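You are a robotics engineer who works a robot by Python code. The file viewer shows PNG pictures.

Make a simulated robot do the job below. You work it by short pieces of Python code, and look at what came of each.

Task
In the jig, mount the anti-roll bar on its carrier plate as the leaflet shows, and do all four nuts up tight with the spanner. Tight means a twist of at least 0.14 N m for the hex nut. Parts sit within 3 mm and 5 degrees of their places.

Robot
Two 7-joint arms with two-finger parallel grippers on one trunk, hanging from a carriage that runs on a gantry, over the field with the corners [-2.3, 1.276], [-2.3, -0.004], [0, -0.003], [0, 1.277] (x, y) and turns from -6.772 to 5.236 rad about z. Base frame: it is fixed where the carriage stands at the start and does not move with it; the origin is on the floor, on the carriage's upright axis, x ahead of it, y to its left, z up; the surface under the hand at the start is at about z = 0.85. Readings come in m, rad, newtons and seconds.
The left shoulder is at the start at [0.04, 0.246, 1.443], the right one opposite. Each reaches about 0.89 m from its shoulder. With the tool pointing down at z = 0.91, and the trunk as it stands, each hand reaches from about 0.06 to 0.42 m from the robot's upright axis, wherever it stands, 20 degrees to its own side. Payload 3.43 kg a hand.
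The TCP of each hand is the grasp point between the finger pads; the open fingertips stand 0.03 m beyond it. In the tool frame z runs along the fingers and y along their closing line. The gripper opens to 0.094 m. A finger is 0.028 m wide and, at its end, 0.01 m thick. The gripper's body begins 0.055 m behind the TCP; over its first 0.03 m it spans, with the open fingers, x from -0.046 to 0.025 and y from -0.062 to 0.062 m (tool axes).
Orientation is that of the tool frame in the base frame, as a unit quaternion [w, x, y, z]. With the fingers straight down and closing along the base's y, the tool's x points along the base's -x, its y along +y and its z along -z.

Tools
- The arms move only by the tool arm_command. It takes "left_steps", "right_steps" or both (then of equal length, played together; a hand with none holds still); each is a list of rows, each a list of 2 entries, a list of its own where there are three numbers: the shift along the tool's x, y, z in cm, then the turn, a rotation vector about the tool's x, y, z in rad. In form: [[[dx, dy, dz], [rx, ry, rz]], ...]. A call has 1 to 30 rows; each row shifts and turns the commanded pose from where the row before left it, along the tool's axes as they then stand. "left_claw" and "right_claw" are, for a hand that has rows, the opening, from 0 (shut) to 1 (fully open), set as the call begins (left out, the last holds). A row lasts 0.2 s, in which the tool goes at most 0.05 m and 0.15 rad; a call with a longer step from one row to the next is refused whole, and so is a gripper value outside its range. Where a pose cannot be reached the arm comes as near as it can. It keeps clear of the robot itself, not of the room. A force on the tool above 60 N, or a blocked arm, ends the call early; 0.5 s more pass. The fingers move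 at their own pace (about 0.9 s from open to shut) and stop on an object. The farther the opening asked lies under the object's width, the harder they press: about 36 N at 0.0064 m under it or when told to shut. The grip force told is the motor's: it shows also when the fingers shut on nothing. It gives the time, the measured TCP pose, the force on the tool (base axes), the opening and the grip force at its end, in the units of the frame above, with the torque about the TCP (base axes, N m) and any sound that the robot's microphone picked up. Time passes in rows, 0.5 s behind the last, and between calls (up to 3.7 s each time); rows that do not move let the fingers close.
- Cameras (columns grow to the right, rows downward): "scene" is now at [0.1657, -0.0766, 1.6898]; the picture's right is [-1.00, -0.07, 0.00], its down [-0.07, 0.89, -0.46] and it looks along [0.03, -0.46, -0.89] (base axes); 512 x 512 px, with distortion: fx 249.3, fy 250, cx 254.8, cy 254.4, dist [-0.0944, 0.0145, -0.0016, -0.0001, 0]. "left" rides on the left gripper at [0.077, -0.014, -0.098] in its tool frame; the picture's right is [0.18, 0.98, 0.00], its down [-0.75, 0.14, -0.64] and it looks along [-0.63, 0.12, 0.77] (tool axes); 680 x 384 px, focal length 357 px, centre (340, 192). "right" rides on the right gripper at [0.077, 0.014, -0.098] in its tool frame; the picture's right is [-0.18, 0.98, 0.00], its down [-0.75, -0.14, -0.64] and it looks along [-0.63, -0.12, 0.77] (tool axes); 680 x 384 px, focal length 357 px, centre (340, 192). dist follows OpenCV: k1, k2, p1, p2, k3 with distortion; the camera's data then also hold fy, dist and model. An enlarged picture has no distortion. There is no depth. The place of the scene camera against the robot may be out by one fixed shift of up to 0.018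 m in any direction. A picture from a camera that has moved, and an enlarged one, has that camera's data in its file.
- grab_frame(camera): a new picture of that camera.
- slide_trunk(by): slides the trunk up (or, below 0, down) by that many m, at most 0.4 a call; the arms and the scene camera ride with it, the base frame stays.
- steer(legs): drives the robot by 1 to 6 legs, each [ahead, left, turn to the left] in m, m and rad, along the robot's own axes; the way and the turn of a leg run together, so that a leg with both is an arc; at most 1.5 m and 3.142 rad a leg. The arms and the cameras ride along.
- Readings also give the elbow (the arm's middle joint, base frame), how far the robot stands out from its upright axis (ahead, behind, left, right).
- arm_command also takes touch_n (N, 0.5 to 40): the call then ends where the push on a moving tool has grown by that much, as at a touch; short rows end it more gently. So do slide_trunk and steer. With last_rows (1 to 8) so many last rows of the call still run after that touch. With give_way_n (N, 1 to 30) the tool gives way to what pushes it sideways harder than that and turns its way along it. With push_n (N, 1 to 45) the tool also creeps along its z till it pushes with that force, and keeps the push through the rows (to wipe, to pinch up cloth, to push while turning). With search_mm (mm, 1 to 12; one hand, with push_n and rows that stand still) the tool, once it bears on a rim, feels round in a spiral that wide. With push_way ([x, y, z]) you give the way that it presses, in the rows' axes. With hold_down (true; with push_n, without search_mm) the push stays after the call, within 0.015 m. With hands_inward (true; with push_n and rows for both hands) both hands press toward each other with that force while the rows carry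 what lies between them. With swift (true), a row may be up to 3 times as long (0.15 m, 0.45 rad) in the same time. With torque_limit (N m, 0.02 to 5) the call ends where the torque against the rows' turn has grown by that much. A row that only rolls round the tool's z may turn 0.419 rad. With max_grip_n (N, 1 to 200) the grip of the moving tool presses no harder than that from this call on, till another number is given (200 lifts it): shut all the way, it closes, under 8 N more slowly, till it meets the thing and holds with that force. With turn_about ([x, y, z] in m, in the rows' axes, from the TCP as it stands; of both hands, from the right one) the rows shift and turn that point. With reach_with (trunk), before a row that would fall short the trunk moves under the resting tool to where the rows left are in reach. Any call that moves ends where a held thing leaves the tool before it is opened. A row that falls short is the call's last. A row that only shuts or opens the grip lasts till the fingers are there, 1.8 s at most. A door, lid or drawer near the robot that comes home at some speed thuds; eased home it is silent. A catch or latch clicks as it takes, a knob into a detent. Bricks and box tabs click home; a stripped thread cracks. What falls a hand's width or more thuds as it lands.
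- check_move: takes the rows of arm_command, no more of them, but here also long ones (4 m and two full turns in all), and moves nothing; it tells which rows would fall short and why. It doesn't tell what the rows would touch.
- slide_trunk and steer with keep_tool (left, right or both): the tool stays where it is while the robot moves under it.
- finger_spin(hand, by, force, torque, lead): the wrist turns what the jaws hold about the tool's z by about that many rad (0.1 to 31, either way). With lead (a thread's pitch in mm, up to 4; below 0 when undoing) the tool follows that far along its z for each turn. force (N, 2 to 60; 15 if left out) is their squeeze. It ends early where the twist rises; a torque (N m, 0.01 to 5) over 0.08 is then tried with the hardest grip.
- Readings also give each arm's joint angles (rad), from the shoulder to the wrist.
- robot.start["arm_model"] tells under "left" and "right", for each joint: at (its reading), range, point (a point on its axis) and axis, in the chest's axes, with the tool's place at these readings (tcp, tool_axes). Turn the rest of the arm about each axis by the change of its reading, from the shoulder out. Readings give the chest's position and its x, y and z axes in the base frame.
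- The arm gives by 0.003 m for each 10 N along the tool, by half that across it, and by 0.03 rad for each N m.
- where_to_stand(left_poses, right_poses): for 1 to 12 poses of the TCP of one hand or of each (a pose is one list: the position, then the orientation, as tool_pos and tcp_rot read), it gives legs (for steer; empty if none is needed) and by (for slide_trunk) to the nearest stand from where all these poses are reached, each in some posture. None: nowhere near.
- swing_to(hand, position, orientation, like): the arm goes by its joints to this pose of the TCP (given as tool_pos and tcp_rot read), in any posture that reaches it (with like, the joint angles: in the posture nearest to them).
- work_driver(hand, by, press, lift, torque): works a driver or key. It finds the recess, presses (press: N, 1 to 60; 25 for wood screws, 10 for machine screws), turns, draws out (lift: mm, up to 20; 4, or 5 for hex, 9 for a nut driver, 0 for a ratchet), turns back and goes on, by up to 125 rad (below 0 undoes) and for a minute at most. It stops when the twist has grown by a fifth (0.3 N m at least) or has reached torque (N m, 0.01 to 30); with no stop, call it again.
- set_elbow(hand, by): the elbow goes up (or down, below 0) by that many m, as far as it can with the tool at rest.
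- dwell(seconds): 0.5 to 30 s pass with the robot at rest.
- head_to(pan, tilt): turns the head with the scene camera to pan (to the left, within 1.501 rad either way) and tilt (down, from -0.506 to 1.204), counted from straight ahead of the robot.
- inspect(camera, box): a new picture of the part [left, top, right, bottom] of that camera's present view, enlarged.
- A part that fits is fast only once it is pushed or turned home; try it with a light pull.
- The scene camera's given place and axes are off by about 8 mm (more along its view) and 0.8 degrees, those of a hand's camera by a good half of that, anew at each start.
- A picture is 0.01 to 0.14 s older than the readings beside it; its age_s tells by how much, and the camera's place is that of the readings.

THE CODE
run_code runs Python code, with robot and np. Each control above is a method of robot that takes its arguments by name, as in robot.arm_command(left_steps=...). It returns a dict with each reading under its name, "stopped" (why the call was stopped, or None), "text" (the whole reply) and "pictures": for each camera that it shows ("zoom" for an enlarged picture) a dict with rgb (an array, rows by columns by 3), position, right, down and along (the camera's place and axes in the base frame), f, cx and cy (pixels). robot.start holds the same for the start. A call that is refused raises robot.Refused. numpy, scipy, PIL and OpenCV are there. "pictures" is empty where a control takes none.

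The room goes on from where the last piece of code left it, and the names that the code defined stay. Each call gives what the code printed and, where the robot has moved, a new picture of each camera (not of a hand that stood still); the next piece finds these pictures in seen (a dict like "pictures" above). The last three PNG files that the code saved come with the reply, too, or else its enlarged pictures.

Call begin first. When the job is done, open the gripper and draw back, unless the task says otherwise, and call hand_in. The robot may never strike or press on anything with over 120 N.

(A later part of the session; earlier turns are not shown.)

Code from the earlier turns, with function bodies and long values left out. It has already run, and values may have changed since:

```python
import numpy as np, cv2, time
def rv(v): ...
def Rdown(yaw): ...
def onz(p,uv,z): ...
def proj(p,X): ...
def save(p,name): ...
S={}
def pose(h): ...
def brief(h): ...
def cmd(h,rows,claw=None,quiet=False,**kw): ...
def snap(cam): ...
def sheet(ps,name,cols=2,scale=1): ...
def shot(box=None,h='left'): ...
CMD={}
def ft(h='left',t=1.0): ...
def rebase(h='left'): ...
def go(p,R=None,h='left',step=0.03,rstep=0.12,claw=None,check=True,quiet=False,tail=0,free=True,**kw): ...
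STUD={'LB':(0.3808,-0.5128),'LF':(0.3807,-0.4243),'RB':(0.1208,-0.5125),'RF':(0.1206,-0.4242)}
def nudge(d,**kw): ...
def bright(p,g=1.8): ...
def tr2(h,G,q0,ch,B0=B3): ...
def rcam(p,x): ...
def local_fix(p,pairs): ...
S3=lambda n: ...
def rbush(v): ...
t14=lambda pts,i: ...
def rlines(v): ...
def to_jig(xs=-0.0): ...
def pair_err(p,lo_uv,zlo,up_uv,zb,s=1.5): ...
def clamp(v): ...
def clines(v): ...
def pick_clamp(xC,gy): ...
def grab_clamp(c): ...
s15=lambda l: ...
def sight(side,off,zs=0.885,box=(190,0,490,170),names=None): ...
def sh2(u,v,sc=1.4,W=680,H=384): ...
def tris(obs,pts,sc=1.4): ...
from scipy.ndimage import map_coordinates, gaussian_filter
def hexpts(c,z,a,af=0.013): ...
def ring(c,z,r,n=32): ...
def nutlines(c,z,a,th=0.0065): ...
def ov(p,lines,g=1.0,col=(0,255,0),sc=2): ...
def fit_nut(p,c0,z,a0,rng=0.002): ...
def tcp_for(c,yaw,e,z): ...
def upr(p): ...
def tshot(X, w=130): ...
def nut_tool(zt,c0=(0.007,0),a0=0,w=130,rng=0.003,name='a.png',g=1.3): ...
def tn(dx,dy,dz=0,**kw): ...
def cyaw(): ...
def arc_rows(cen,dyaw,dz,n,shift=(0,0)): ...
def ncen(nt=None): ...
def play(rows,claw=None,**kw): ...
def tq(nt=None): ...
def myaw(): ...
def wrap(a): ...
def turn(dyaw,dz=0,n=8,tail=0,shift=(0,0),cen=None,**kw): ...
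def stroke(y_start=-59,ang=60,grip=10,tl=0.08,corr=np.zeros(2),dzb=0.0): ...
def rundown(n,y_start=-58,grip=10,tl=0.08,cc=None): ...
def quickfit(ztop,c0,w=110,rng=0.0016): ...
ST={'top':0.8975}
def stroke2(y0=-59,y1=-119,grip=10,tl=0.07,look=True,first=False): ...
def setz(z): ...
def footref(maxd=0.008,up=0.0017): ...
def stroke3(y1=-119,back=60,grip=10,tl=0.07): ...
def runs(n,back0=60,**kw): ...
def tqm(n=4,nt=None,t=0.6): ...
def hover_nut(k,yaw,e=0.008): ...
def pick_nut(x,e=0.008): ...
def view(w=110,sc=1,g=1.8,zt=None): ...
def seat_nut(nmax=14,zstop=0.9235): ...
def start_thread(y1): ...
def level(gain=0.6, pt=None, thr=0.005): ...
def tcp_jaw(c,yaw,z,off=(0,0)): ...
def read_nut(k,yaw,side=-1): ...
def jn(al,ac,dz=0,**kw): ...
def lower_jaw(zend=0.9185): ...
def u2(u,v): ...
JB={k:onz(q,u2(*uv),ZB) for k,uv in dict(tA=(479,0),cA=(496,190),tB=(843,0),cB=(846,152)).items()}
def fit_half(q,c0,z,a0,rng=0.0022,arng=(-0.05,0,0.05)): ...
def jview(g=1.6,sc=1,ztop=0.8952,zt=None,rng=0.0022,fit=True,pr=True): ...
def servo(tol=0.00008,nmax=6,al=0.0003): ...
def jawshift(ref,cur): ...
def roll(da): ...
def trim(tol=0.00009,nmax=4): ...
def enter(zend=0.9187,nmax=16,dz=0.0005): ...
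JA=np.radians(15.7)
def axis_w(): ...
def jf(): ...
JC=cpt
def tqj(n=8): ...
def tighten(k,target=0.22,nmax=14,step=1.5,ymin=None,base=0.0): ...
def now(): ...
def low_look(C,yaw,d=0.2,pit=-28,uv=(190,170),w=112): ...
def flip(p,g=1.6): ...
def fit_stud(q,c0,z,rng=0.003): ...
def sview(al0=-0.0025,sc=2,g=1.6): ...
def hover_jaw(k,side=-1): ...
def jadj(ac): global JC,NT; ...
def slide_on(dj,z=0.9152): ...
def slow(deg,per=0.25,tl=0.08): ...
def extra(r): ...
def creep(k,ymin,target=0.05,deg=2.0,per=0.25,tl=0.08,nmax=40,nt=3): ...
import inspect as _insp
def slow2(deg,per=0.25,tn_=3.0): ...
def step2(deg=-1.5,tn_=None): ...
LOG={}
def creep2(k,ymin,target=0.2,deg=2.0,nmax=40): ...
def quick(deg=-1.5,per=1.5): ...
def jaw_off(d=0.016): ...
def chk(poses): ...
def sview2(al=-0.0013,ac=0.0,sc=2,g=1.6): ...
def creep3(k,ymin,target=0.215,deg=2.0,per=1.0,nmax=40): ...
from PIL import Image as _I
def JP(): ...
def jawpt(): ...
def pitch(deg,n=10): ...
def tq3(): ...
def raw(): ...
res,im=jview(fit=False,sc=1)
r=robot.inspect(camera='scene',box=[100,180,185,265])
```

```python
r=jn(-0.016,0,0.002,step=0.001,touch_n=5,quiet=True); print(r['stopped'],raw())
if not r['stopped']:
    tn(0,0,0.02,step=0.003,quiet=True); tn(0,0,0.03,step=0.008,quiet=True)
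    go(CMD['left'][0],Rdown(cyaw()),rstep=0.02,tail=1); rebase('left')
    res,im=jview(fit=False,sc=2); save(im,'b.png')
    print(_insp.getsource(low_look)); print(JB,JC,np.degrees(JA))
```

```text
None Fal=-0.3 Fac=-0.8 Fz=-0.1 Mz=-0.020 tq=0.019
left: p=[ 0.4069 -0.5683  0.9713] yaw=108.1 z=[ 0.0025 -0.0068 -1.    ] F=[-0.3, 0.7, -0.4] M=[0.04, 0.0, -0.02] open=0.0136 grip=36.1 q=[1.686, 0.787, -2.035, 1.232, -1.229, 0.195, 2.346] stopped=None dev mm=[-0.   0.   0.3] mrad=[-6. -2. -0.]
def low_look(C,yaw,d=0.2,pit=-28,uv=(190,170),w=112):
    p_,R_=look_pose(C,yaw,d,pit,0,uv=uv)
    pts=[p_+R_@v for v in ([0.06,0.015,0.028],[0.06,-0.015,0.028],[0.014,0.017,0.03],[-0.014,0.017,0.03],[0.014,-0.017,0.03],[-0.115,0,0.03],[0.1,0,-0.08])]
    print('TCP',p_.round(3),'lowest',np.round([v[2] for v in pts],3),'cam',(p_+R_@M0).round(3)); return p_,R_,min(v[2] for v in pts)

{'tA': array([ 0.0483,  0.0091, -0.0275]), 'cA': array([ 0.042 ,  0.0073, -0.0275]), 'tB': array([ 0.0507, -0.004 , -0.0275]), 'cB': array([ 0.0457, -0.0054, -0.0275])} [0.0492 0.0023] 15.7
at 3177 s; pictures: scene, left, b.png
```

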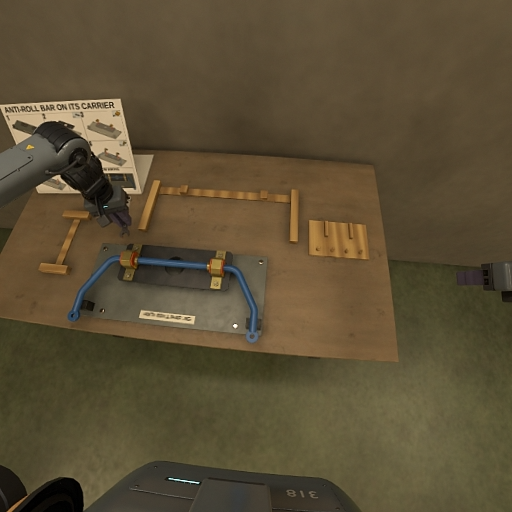

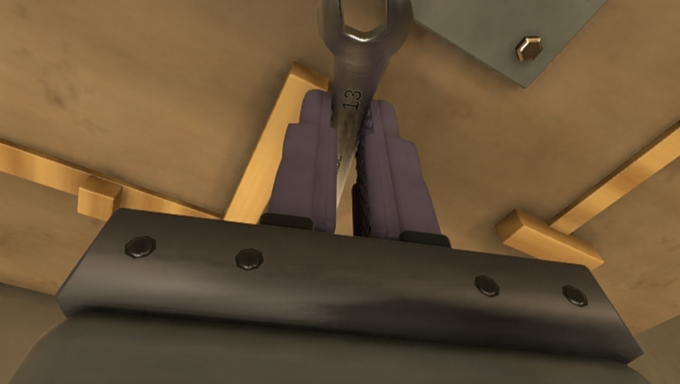

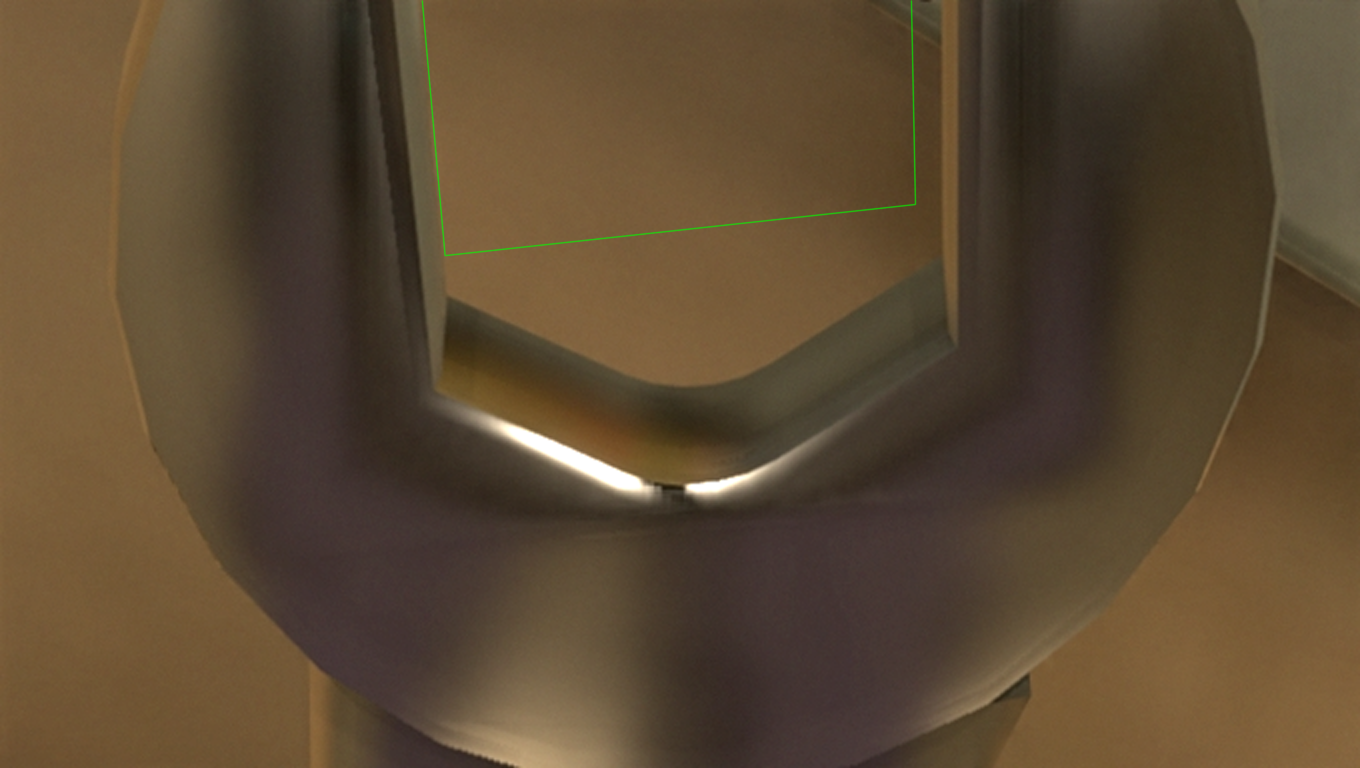

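```python
p=shot()
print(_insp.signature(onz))
for uv in [(297,62),(329,82),(222,220),(259,220),(80,176),(116,183),(517,209),(604,261)]:
    print(uv,np.round(onz(p,uv,0.872),4))
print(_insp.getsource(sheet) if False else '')
ps=snap('scene'); 
r=robot.inspect(camera='scene',box=[100,170,185,255]); pz=r['pictures']['zoom']; print(pz['rgb'].shape)
_I.fromarray(pz['rgb']).resize((1024,1024),_I.BICUBIC).save('a.png')
```

```text
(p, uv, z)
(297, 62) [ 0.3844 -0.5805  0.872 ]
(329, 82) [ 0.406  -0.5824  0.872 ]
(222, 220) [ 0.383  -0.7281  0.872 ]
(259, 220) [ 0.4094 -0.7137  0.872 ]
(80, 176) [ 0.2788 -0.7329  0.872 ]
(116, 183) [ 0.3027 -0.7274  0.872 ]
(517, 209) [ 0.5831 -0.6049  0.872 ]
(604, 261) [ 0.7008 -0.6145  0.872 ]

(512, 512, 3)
at 3177 s; pictures: a.png
```

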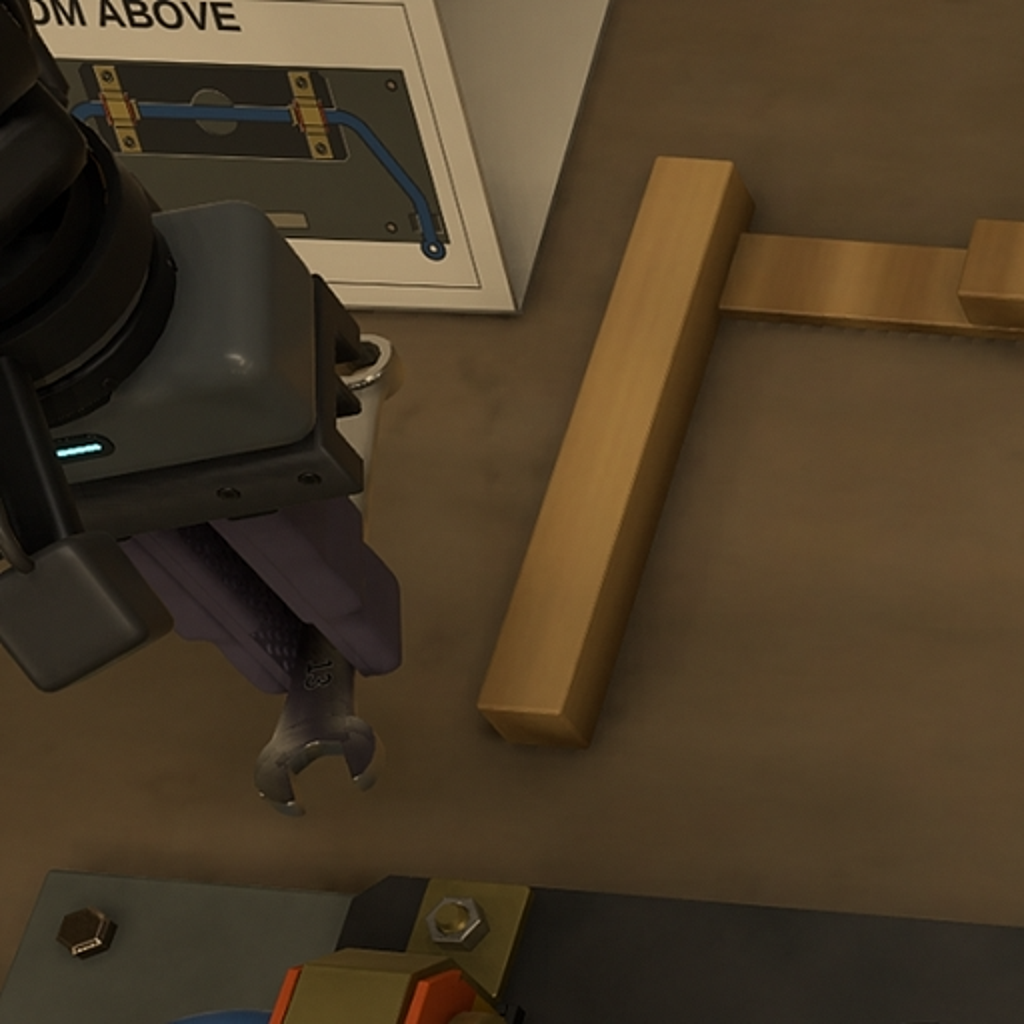

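```python
go((0.337,-0.6164,0.97),Rdown(np.radians(125)),step=0.015,rstep=0.05,quiet=True)
go((0.337,-0.6164,0.925),step=0.006,touch_n=3,tail=1)
ims=[]
for z in (0.918,0.914,0.910,0.907):
    r=go((0.337,-0.6164,z),step=0.001,touch_n=6,tail=1,quiet=True); ft(t=0.5)
    print(z,pose('left')[0].round(4),S['left_mean force'],S['left_moment'],r['stopped'])
    ims.append(jview(fit=False,sc=1)[1])
    if r['stopped']: break
W=np.vstack([np.hstack([np.array(i) for i in (ims+ims)[k:k+2]]) for k in (0,2)]); _I.fromarray(W).save('a.png')
```

```text
left: p=[ 0.3369 -0.6168  0.9253] yaw=125.0 z=[ 0.0045 -0.0001 -1.    ] F=[-0.3, -0.1, 0.1] M=[-0.06, -0.07, 0.01] open=0.0136 grip=36.0 q=[1.539, 0.508, -2.005, 0.922, -1.187, 0.241, 2.646] stopped=None dev mm=[-0.1 -0.2  0.2] mrad=[-1. -3.  0.]
0.918 [ 0.3353 -0.6178  0.9166] [0.03, 0.05, 0.66] [-0.07, -0.05, 0.0] None
0.914 [ 0.3365 -0.6171  0.9143] [0.26, 0.1, 0.22] [-0.04, 0.0, -0.04] None
0.91 [ 0.3352 -0.6167  0.9099] [0.7, -0.06, -0.09] [-0.06, 0.01, 0.03] None
0.907 [ 0.3369 -0.6147  0.9059] [0.32, -0.5, -0.08] [-0.09, -0.01, 0.01] None
at 3189 s; pictures: scene, left, a.png
```

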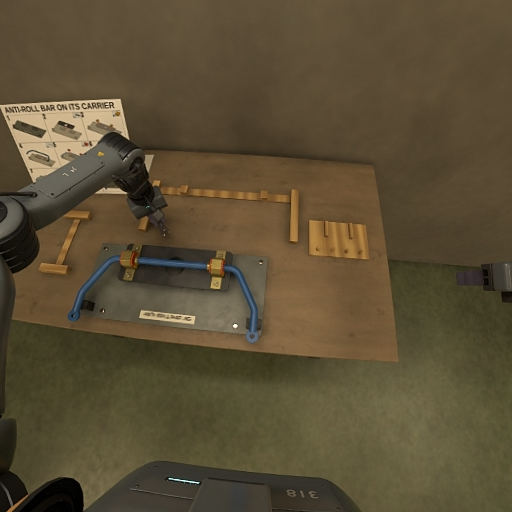

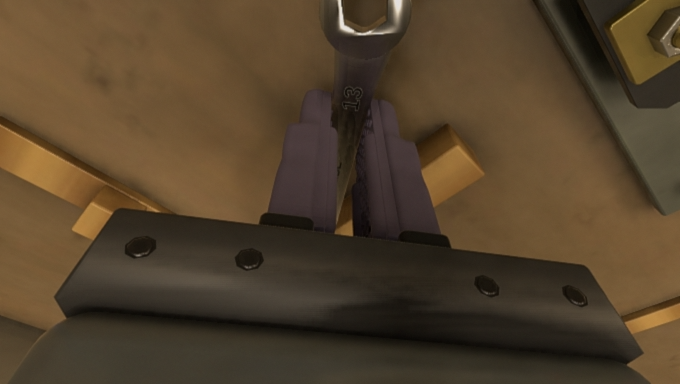

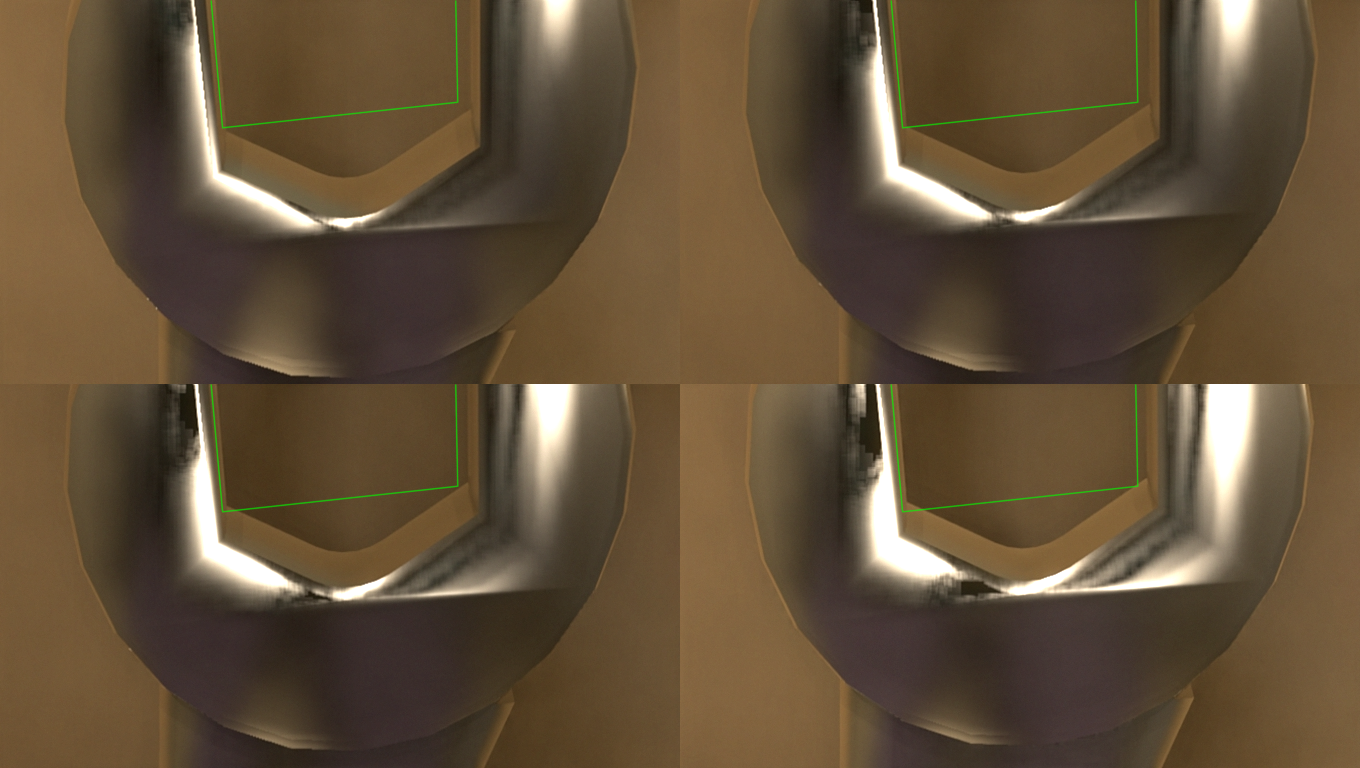

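```python
r=go((0.337,-0.6164,0.9035),step=0.001,touch_n=5,tail=1,quiet=True); ft(t=0.5); print(pose('left')[0].round(4),S['left_mean force'],r['stopped'])
go((0.337,-0.6164,0.93),step=0.003,quiet=True); go((0.337,-0.6164,0.975),step=0.008,tail=1)
res,im=jview(fit=False,sc=2); save(im,'b.png')
```

```text
[ 0.3361 -0.616   0.9036] [-0.21, 0.21, 0.54] None
left: p=[ 0.3381 -0.6164  0.9764] yaw=125.0 z=[ 0.0027  0.0008 -1.    ] F=[0.6, -0.6, 0.3] M=[0.01, 0.0, -0.02] open=0.0139 grip=36.2 q=[1.588, 0.543, -1.937, 0.967, -1.283, 0.213, 2.628] stopped=None dev mm=[1.  0.  1.2] mrad=[ 2. -1.  0.]
at 3196 s; pictures: scene, left, b.png
```

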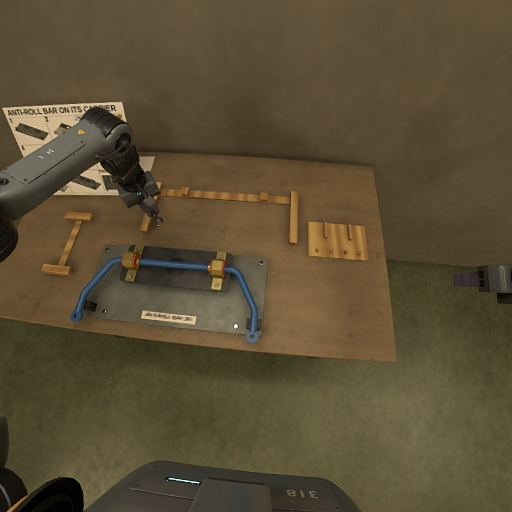

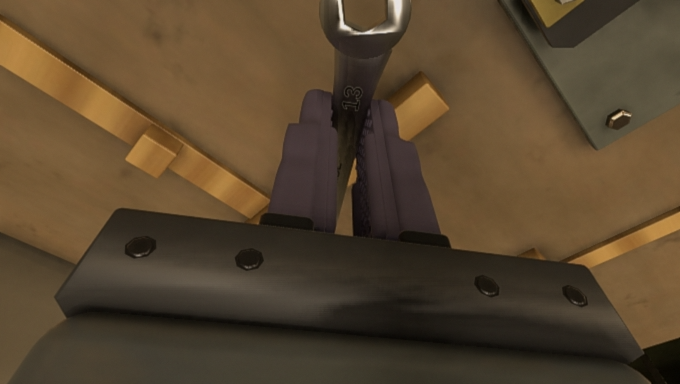

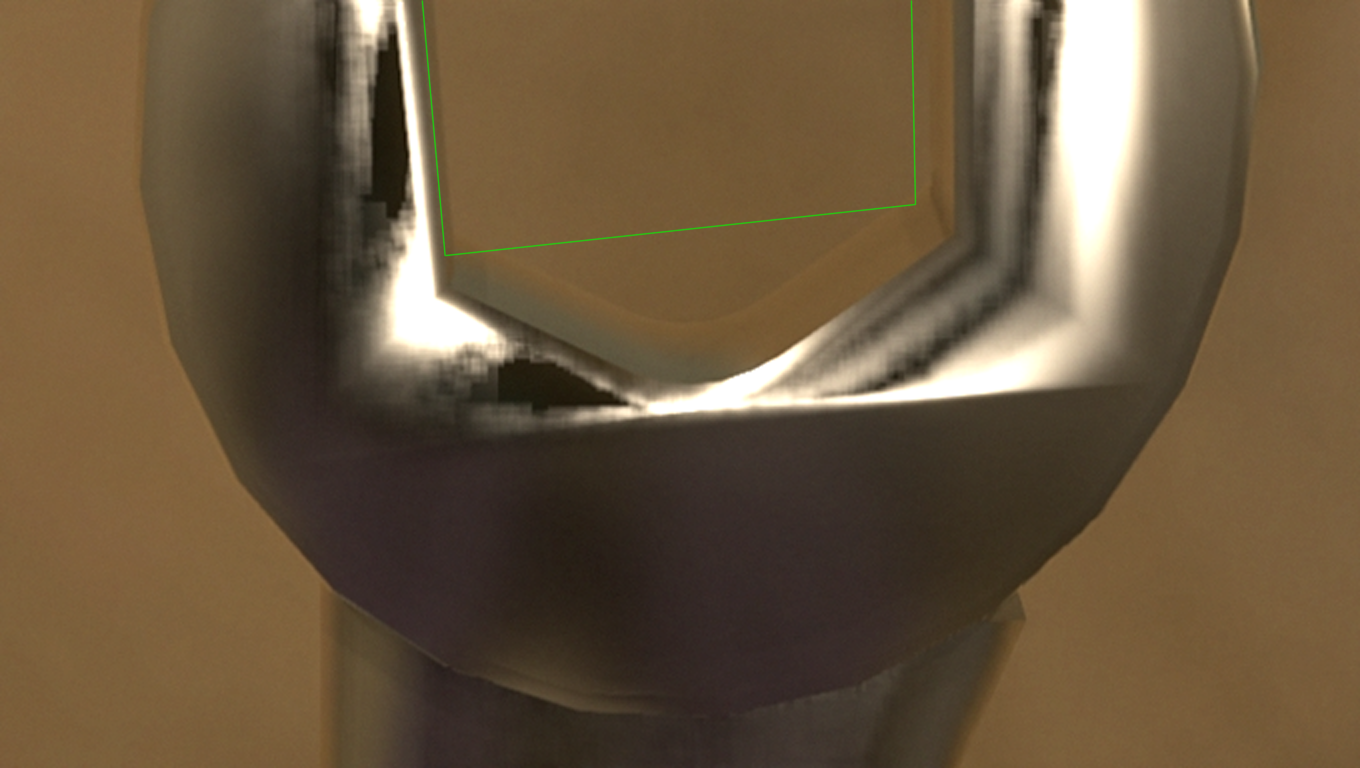

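```python
q=ST['jq']; u=np.array([np.cos(JA),np.sin(JA)]); n=np.array([-u[1],u[0]])
def jm(pts,z):
    for uv in pts:
        X=onz(q,(uv[0]/2,uv[1]/2),z)[:2]-JC; print(uv,'al %.2f ac %.2f'%(X@u*1000,X@n*1000))
print('ref'); jm([(440,258),(925,207),(678,345)],-0.024)
print('now'); jm([(453,232),(932,185),(690,322)],-0.0268)
a=q['rgb'].astype(float); from scipy.ndimage import gaussian_filter as _gf
b=_gf(a,(1,1,0)); b=(b-np.percentile(b[20:140,240:440],50,axis=(0,1)))*7+128
_I.fromarray(np.clip(b[0:220,180:520],0,255).astype(np.uint8)).resize((1360,880),_I.BICUBIC).save('a.png')
```

```text
ref
(440, 258) al -4.66 ac 6.83
(925, 207) al -4.61 ac -6.48
(678, 345) al -7.54 ac 0.43
now
(453, 232) al -4.77 ac 6.46
(932, 185) al -4.81 ac -6.92
(690, 322) al -7.77 ac -0.03
at 3196 s; pictures: a.png
```

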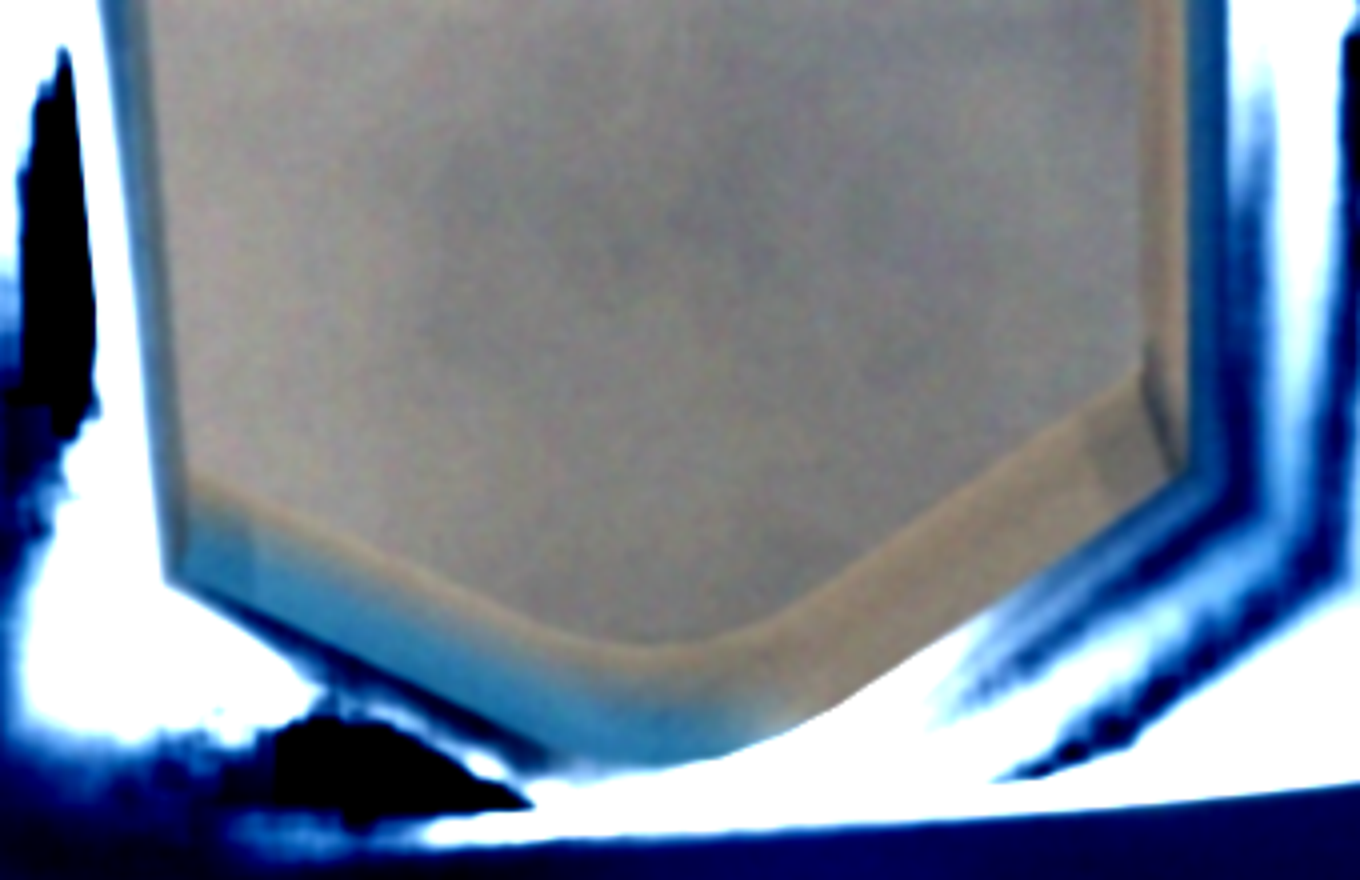

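```python
JC=JC-0.0002*u-0.0003*n; NT=JC.copy(); HB=-0.0268
def nfit(q,zt,al0=-0.0013,ac0=0.0,rng=0.0025):
    # fit the hex top's visible edges and the stud's top by edge strength across the line
    l=np.log(q['rgb'].astype(np.float32).sum(2)+30); l=_gf(l,1.2); c_=_gf(q['rgb'][...,2]/(q['rgb'][...,0]+10.),1.5)
    u=np.array([np.cos(JA),np.sin(JA)]); n=np.array([-u[1],u[0]]); zn=0.8952-zt
    s=np.linspace(0.1,0.9,9)[:,None,None]
    def samp(im,X): uv=proj(q,X); return map_coordinates(im,[uv[:,1],uv[:,0]],order=1,mode='nearest'),uv[:,1]>3
    def edge(c,aa,af): H=hexpts(c,zn,aa,af); return (H[:-1]*(1-s)+H[1:]*s).reshape(-1,3)
    def sc(x):
        c=JC+u*x[0]+n*x[1]; i,o=edge(c,JA+x[2],0.0126),edge(c,JA+x[2],0.0134)
        (a,m),(b,m2)=samp(c_,i),samp(c_,o); (a2,_),(b2,_)=samp(l,i),samp(l,o); m=m&m2
        ri,ro=ring(c,zn,0.0039,36)[:-1],ring(c,zn,0.0047,36)[:-1]; (a3,m3),(b3,m4)=samp(c_,ro),samp(c_,ri); m3=m3&m4
        return -((np.clip(a-b,-0.1,0.3)+0.3*np.clip(a2-b2,-0.1,0.6))*m).sum()/max(m.sum(),20)-(np.clip(a3-b3,-0.1,0.3)*m3).sum()/max(m3.sum(),10)
    g=np.arange(-rng,rng+1e-9,0.0003)
    x=np.array(min((sc(np.array([al0+i,ac0+j,k])),al0+i,ac0+j,k) for i in g for j in g for k in (-0.1,0,0.1))[1:])
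    for st in (0.00012,0.00005):
        b=min((sc(x+[i*st,j*st,k*st*200]),*(x+[i*st,j*st,k*st*200])) for i in range(-2,3) for j in range(-2,3) for k in range(-2,3)); x=np.array(b[1:])
    return x,-b[0]
def nview(al0=-0.002,ac0=0.0,sc=2,zt=None):
    q=upr(shot([308,0,420,63])); ST['jq']=q; zt=pose('left')[0][2] if zt is None else zt
    x,s_=nfit(q,zt,al0,ac0); u=np.array([np.cos(JA),np.sin(JA)]); n=np.array([-u[1],u[0]]); c=JC+u*x[0]+n*x[1]
    print('nut vs jaw: along %.2f across %.2f angle %.1f score %.2f (z %.4f, cmd %.4f)'%(x[0]*1000,x[1]*1000,np.degrees(x[2]),s_,zt,CMD['left'][0][2]))
    L=[hexpts(c,0.8952-zt,JA+x[2]),ring(c,0.8985-zt,0.003)]+[np.array([[*(JC+n*s*0.0067+u*a),HB] for a in (-0.0046,0.003)]) for s in (-1,1)]
    return x,ov(q,L,1.6,sc=sc)
def hover2(k,yaw):
    off=0.003*np.array([-np.cos(JA),-np.sin(JA)])
    go(tcp_jaw(STUD[k],yaw,0.97,off),Rdown(np.radians(yaw)),step=0.012,rstep=0.05,quiet=True)
    r=go(tcp_jaw(STUD[k],yaw,0.9305,off),step=0.004,touch_n=2,tail=1,quiet=True); ft(t=0.5); print(r['stopped'])
    x,im=nview(); save(im,'b.png'); return x
x=hover2('LB',105.5); print(brief('left'))
```

```text
None
nut vs jaw: along -0.55 across -0.70 angle 2.2 score 0.65 (z 0.9282, cmd 0.9302)
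left: p=[ 0.3948 -0.5573  0.9282] yaw=105.7 z=[-0.0052  0.0064 -1.    ] F=[0.4, 0.1, -0.5] M=[-0.01, 0.01, 0.02] open=0.0139 grip=36.1 q=[1.571, 0.777, -1.993, 1.225, -1.173, 0.145, 2.316] stopped=None
at 3201 s; pictures: scene, left, b.png
```

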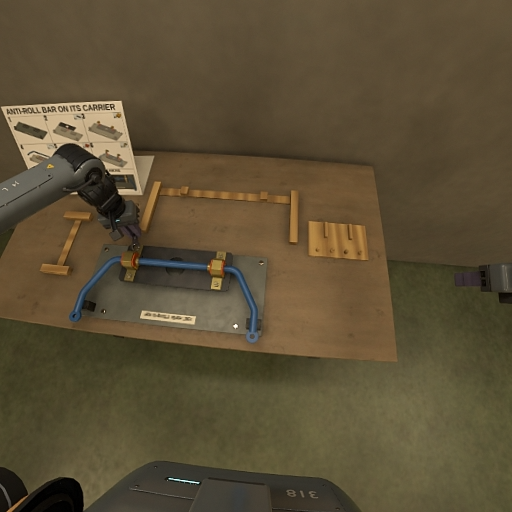

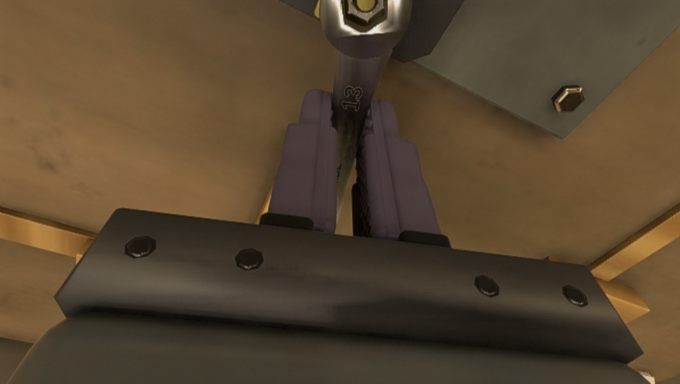

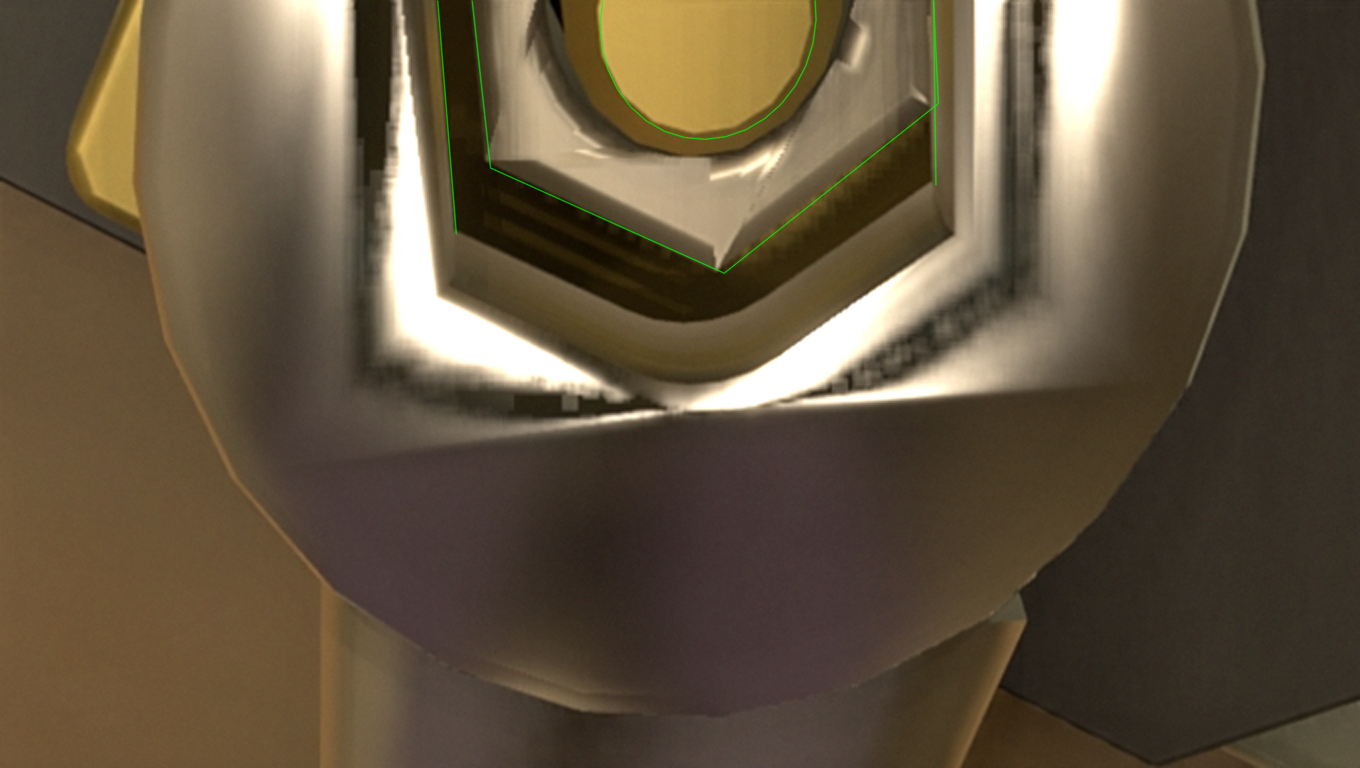

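```python
def slide_on2(dj,z=0.9176):
    jn(dj[0]-0.0155,dj[1],step=0.003,quiet=True)
    r=tn(0,0,z+0.002-CMD['left'][0][2],step=0.001,touch_n=2.5,tail=1,quiet=True)
    if r['stopped']: print('touch on the way down',brief('left')); return False
    for i in range(4):
        ft(t=0.5); e=z-pose('left')[0][2]; print('z %.4f cmd %.4f'%(pose('left')[0][2],CMD['left'][0][2]))
        if abs(e)<0.0006: break
        tn(0,0,float(np.clip(e*0.7,-0.0015,0.0015)),step=0.001,tail=1,quiet=True)
    P0=CMD['left'][0].copy(); u=axis_w()[0]
    for attempt in range(6):
        left=0.0160-(CMD['left'][0]-P0)@u
        r=jn(left,0,step=0.0006,touch_n=2.5,quiet=True); ft(t=0.5); adv=(CMD['left'][0]-P0)@u
        print('advanced %.1f mm z %.4f'%(adv*1000,pose('left')[0][2]),jf(),'stop' if r['stopped'] else '')
        if adv>0.0135: return True
        if adv<0.003: continue
        jn(0.0005,0,quiet=True)
        for a in (0.5,-1.0,0.5) if attempt%2==0 else (-0.9,1.8,-0.9):
            play([[[0,0,0],[0,0,-np.radians(a)/4]]]*4)
    return False
turn(np.radians(2.0),n=3,cen=ncen(JC)); jn(-0.0005,-0.0007,quiet=True,tail=1); ft(t=0.5)
x,im=nview(-0.0005); save(im,'b.png')
if abs(x[1])<0.001 and abs(x[2])<0.04:
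    ok=slide_on2((x[0],x[1])); print(ok,brief('left'))
    x2,im=nview(0.0,0,sc=1); save(im,'a.png')
```

```text
nut vs jaw: along -1.13 across -0.10 angle -0.6 score 0.71 (z 0.9288, cmd 0.9302)
z 0.9177 cmd 0.9196
advanced 15.5 mm z 0.9182 [-0.2 -0.2 -0.5] stop
True left: p=[ 0.3976 -0.5573  0.9182] yaw=107.4 z=[-0.0037  0.0052 -1.    ] F=[0.3, -0.1, -0.5] M=[0.01, -0.01, 0.0] open=0.0139 grip=36.2 q=[1.538, 0.773, -1.97, 1.199, -1.166, 0.133, 2.328] stopped=None
nut vs jaw: along 0.80 across -0.10 angle 0.0 score 0.59 (z 0.9182, cmd 0.9196)
at 3214 s; pictures: scene, left, b.png, a.png
```

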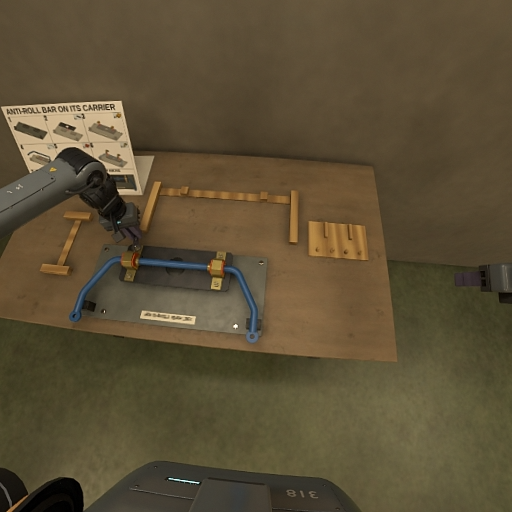

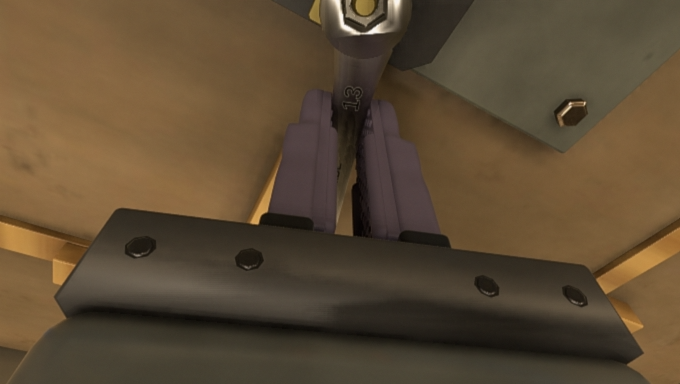

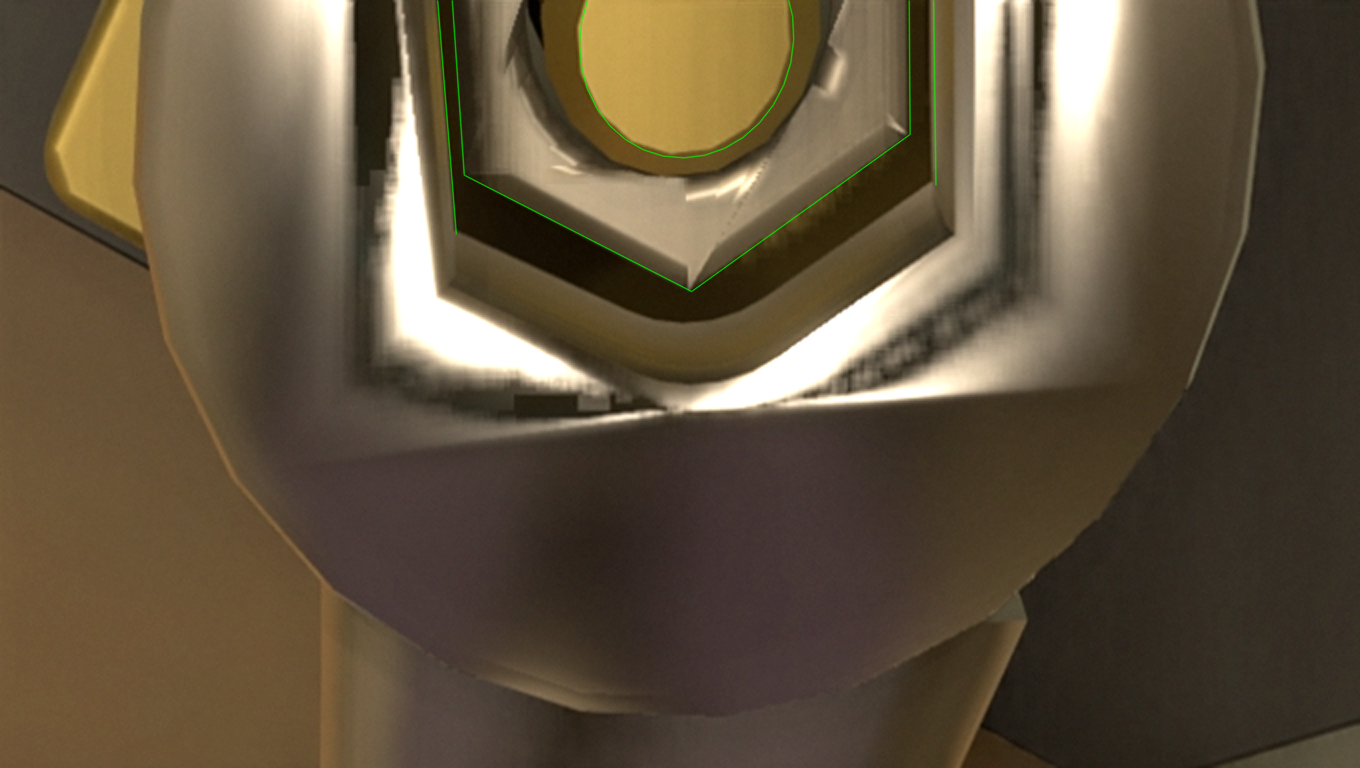

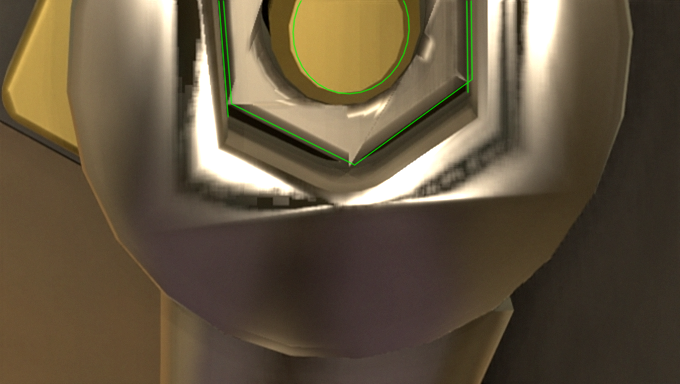

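```python
def creep3(k,ymin,target=0.215,deg=2.0,per=1.0,nmax=40):
    L=LOG.setdefault(k,[]); cur=[]
    for i in range(nmax):
        if np.degrees(cyaw())-deg<ymin: print('range end'); return 'range'
        r=slow2(-deg,per,None); a=raw(); v=tq(JC)
        ft(t=0.5); b=raw(); v2=tq(JC); F=np.array(S['left_mean force'])
        L.append((np.degrees(myaw()),v)); cur.append(v)
        print('yaw %.1f z %.4f'%(np.degrees(myaw()),pose('left')[0][2]),'|',a,'|',b,'STOP' if r['stopped'] else '')
        if r['stopped'] or np.linalg.norm(F)>8: return 'force'
        if v>0.32 or v2>0.25 or (len(cur)>=3 and np.mean(cur[-3:])>=target and min(cur[-2:])>0.17): return 'twist'
        u,n_=axis_w(); fa=F@n_
        if abs(fa)>1.8: nudge(n_*np.clip(fa*0.00007,-0.0003,0.0003),quiet=True)
    return 'n'
tn(0,0,-0.0004,quiet=True)
print(creep3('LB',58,nmax=10))
x2,im=nview(0.0,0,sc=1); save(im,'b.png')
r=robot.inspect(camera='scene',box=[100,180,185,265]); _I.fromarray(r['pictures']['zoom']['rgb']).resize((768,768),_I.BICUBIC).save('a.png')
```

```text
yaw 105.7 z 0.9186 | Fal=-0.7 Fac=-0.3 Fz=-1.3 Mz=-0.020 tq=0.001 | Fal=0.1 Fac=-0.4 Fz=-1.1 Mz=-0.020 tq=-0.001 
yaw 103.8 z 0.9185 | Fal=-1.0 Fac=-0.5 Fz=-0.2 Mz=-0.010 tq=0.025 | Fal=-1.1 Fac=-0.3 Fz=-1.0 Mz=-0.030 tq=-0.003 
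yaw 101.4 z 0.9186 | Fal=-1.6 Fac=-0.9 Fz=0.6 Mz=-0.020 tq=0.040 | Fal=-1.3 Fac=-0.7 Fz=0.1 Mz=-0.060 tq=-0.013 
yaw 99.6 z 0.9189 | Fal=-2.0 Fac=-0.5 Fz=-3.0 Mz=0.000 tq=0.046 | Fal=-1.6 Fac=0.1 Fz=-3.0 Mz=0.010 tq=0.024 
yaw 97.9 z 0.9182 | Fal=-1.0 Fac=-0.5 Fz=-2.1 Mz=0.020 tq=0.053 | Fal=-0.4 Fac=-0.1 Fz=-0.9 Mz=0.020 tq=0.027 
yaw 95.8 z 0.9187 | Fal=-2.0 Fac=-0.7 Fz=-3.2 Mz=-0.040 tq=0.017 | Fal=-3.6 Fac=0.2 Fz=-2.1 Mz=0.020 tq=0.051 
yaw 93.6 z 0.9177 | Fal=-1.0 Fac=-2.2 Fz=-0.4 Mz=0.050 tq=0.166 | Fal=-0.8 Fac=-1.4 Fz=-0.2 Mz=-0.040 tq=0.037 
yaw 91.9 z 0.9168 | Fal=-0.5 Fac=-1.4 Fz=0.3 Mz=0.080 tq=0.153 | Fal=0.1 Fac=-0.4 Fz=-0.3 Mz=0.060 tq=0.080 
yaw 89.4 z 0.9182 | Fal=-1.1 Fac=-1.9 Fz=-1.4 Mz=0.030 tq=0.132 | Fal=-0.9 Fac=-2.5 Fz=0.1 Mz=-0.050 tq=0.077 
yaw 87.9 z 0.9188 | Fal=0.3 Fac=-1.0 Fz=-1.2 Mz=0.060 tq=0.104 | Fal=-0.0 Fac=-0.1 Fz=-1.9 Mz=0.060 tq=0.065 
n
nut vs jaw: along 0.50 across -0.04 angle 1.4 score 0.57 (z 0.9188, cmd 0.9192)
at 3227 s; pictures: scene, left, b.png, a.png
```

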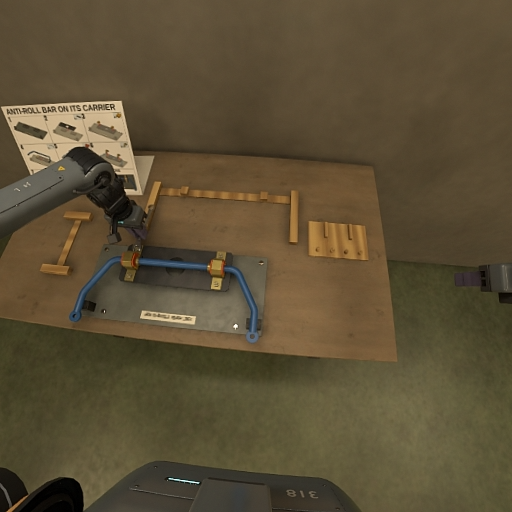

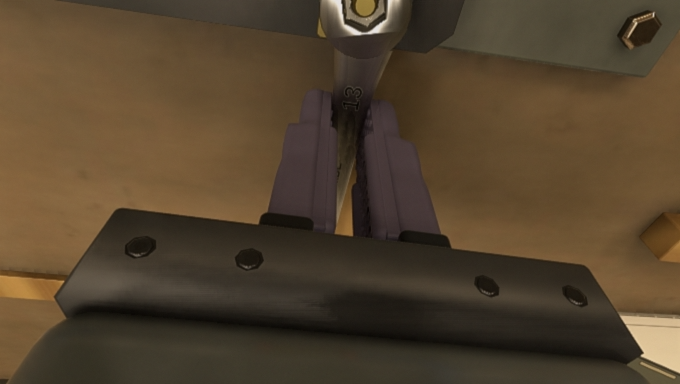

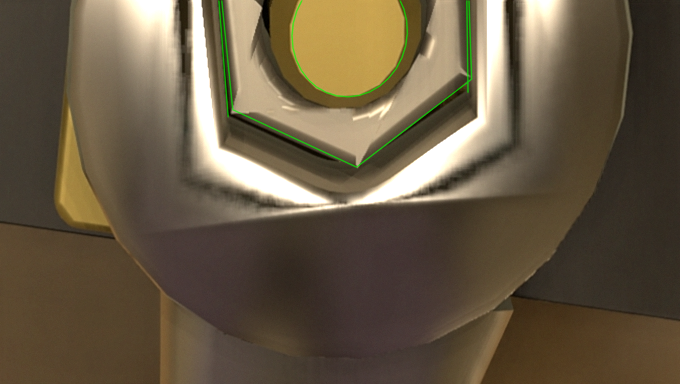

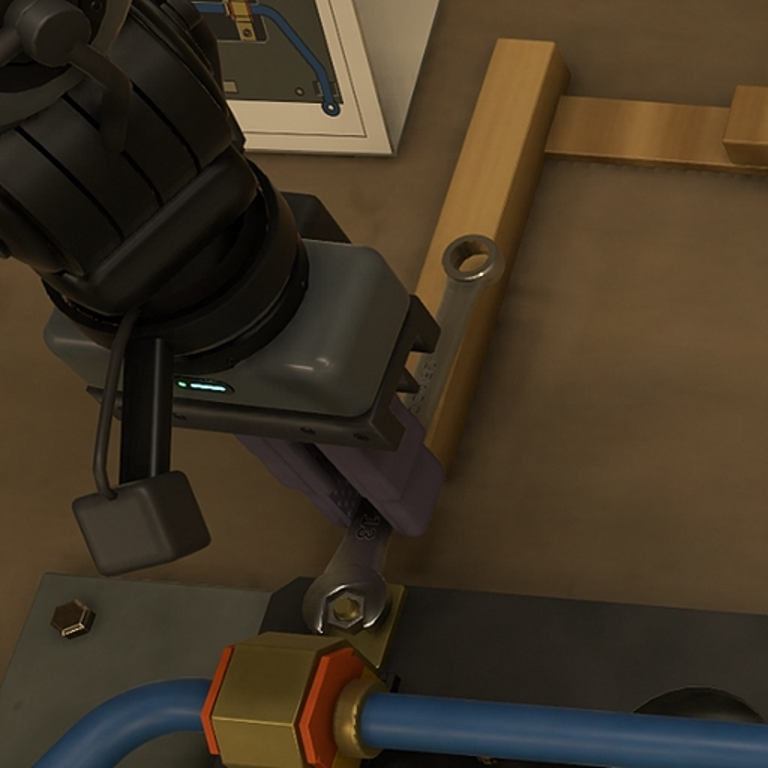

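```python
print(creep3('LB',58,nmax=9))
x2,im=nview(0.0,0,sc=1); save(im,'b.png')
```

```text
yaw 85.5 z 0.9191 | Fal=-1.2 Fac=-1.5 Fz=-3.1 Mz=0.010 tq=0.095 | Fal=-2.8 Fac=-1.7 Fz=-2.0 Mz=-0.020 tq=0.092 
yaw 83.4 z 0.9173 | Fal=-1.6 Fac=-2.0 Fz=-1.2 Mz=-0.080 tq=0.032 | Fal=-2.1 Fac=-2.7 Fz=-2.3 Mz=-0.030 tq=0.123 
yaw 81.6 z 0.9184 | Fal=-0.1 Fac=-0.3 Fz=-2.1 Mz=0.100 tq=0.115 | Fal=0.4 Fac=-1.0 Fz=-2.0 Mz=-0.010 tq=0.031 
yaw 79.4 z 0.9187 | Fal=-0.2 Fac=-2.1 Fz=-3.9 Mz=0.060 tq=0.162 | Fal=0.6 Fac=-1.6 Fz=-3.0 Mz=-0.010 tq=0.058 
yaw 77.7 z 0.9181 | Fal=-0.3 Fac=-1.8 Fz=-2.8 Mz=0.040 tq=0.129 | Fal=0.3 Fac=-2.1 Fz=-2.6 Mz=-0.020 tq=0.078 
yaw 75.9 z 0.9187 | Fal=1.5 Fac=-0.7 Fz=-0.9 Mz=0.180 tq=0.198 | Fal=0.7 Fac=-0.5 Fz=0.0 Mz=0.110 tq=0.127 
yaw 73.2 z 0.9191 | Fal=0.8 Fac=-0.8 Fz=-2.7 Mz=0.140 tq=0.168 | Fal=0.6 Fac=-0.6 Fz=-2.2 Mz=0.040 tq=0.061 
yaw 71.4 z 0.9203 | Fal=1.0 Fac=-2.3 Fz=-0.9 Mz=0.020 tq=0.116 | Fal=1.6 Fac=-2.5 Fz=0.1 Mz=-0.040 tq=0.062 
yaw 69.5 z 0.9181 | Fal=-0.1 Fac=-1.6 Fz=1.9 Mz=0.110 tq=0.188 | Fal=-1.3 Fac=-2.3 Fz=1.4 Mz=-0.060 tq=0.066 
n
nut vs jaw: along 1.15 across 0.38 angle 4.1 score 0.55 (z 0.9179, cmd 0.9192)
at 3239 s; pictures: scene, left, b.png
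```

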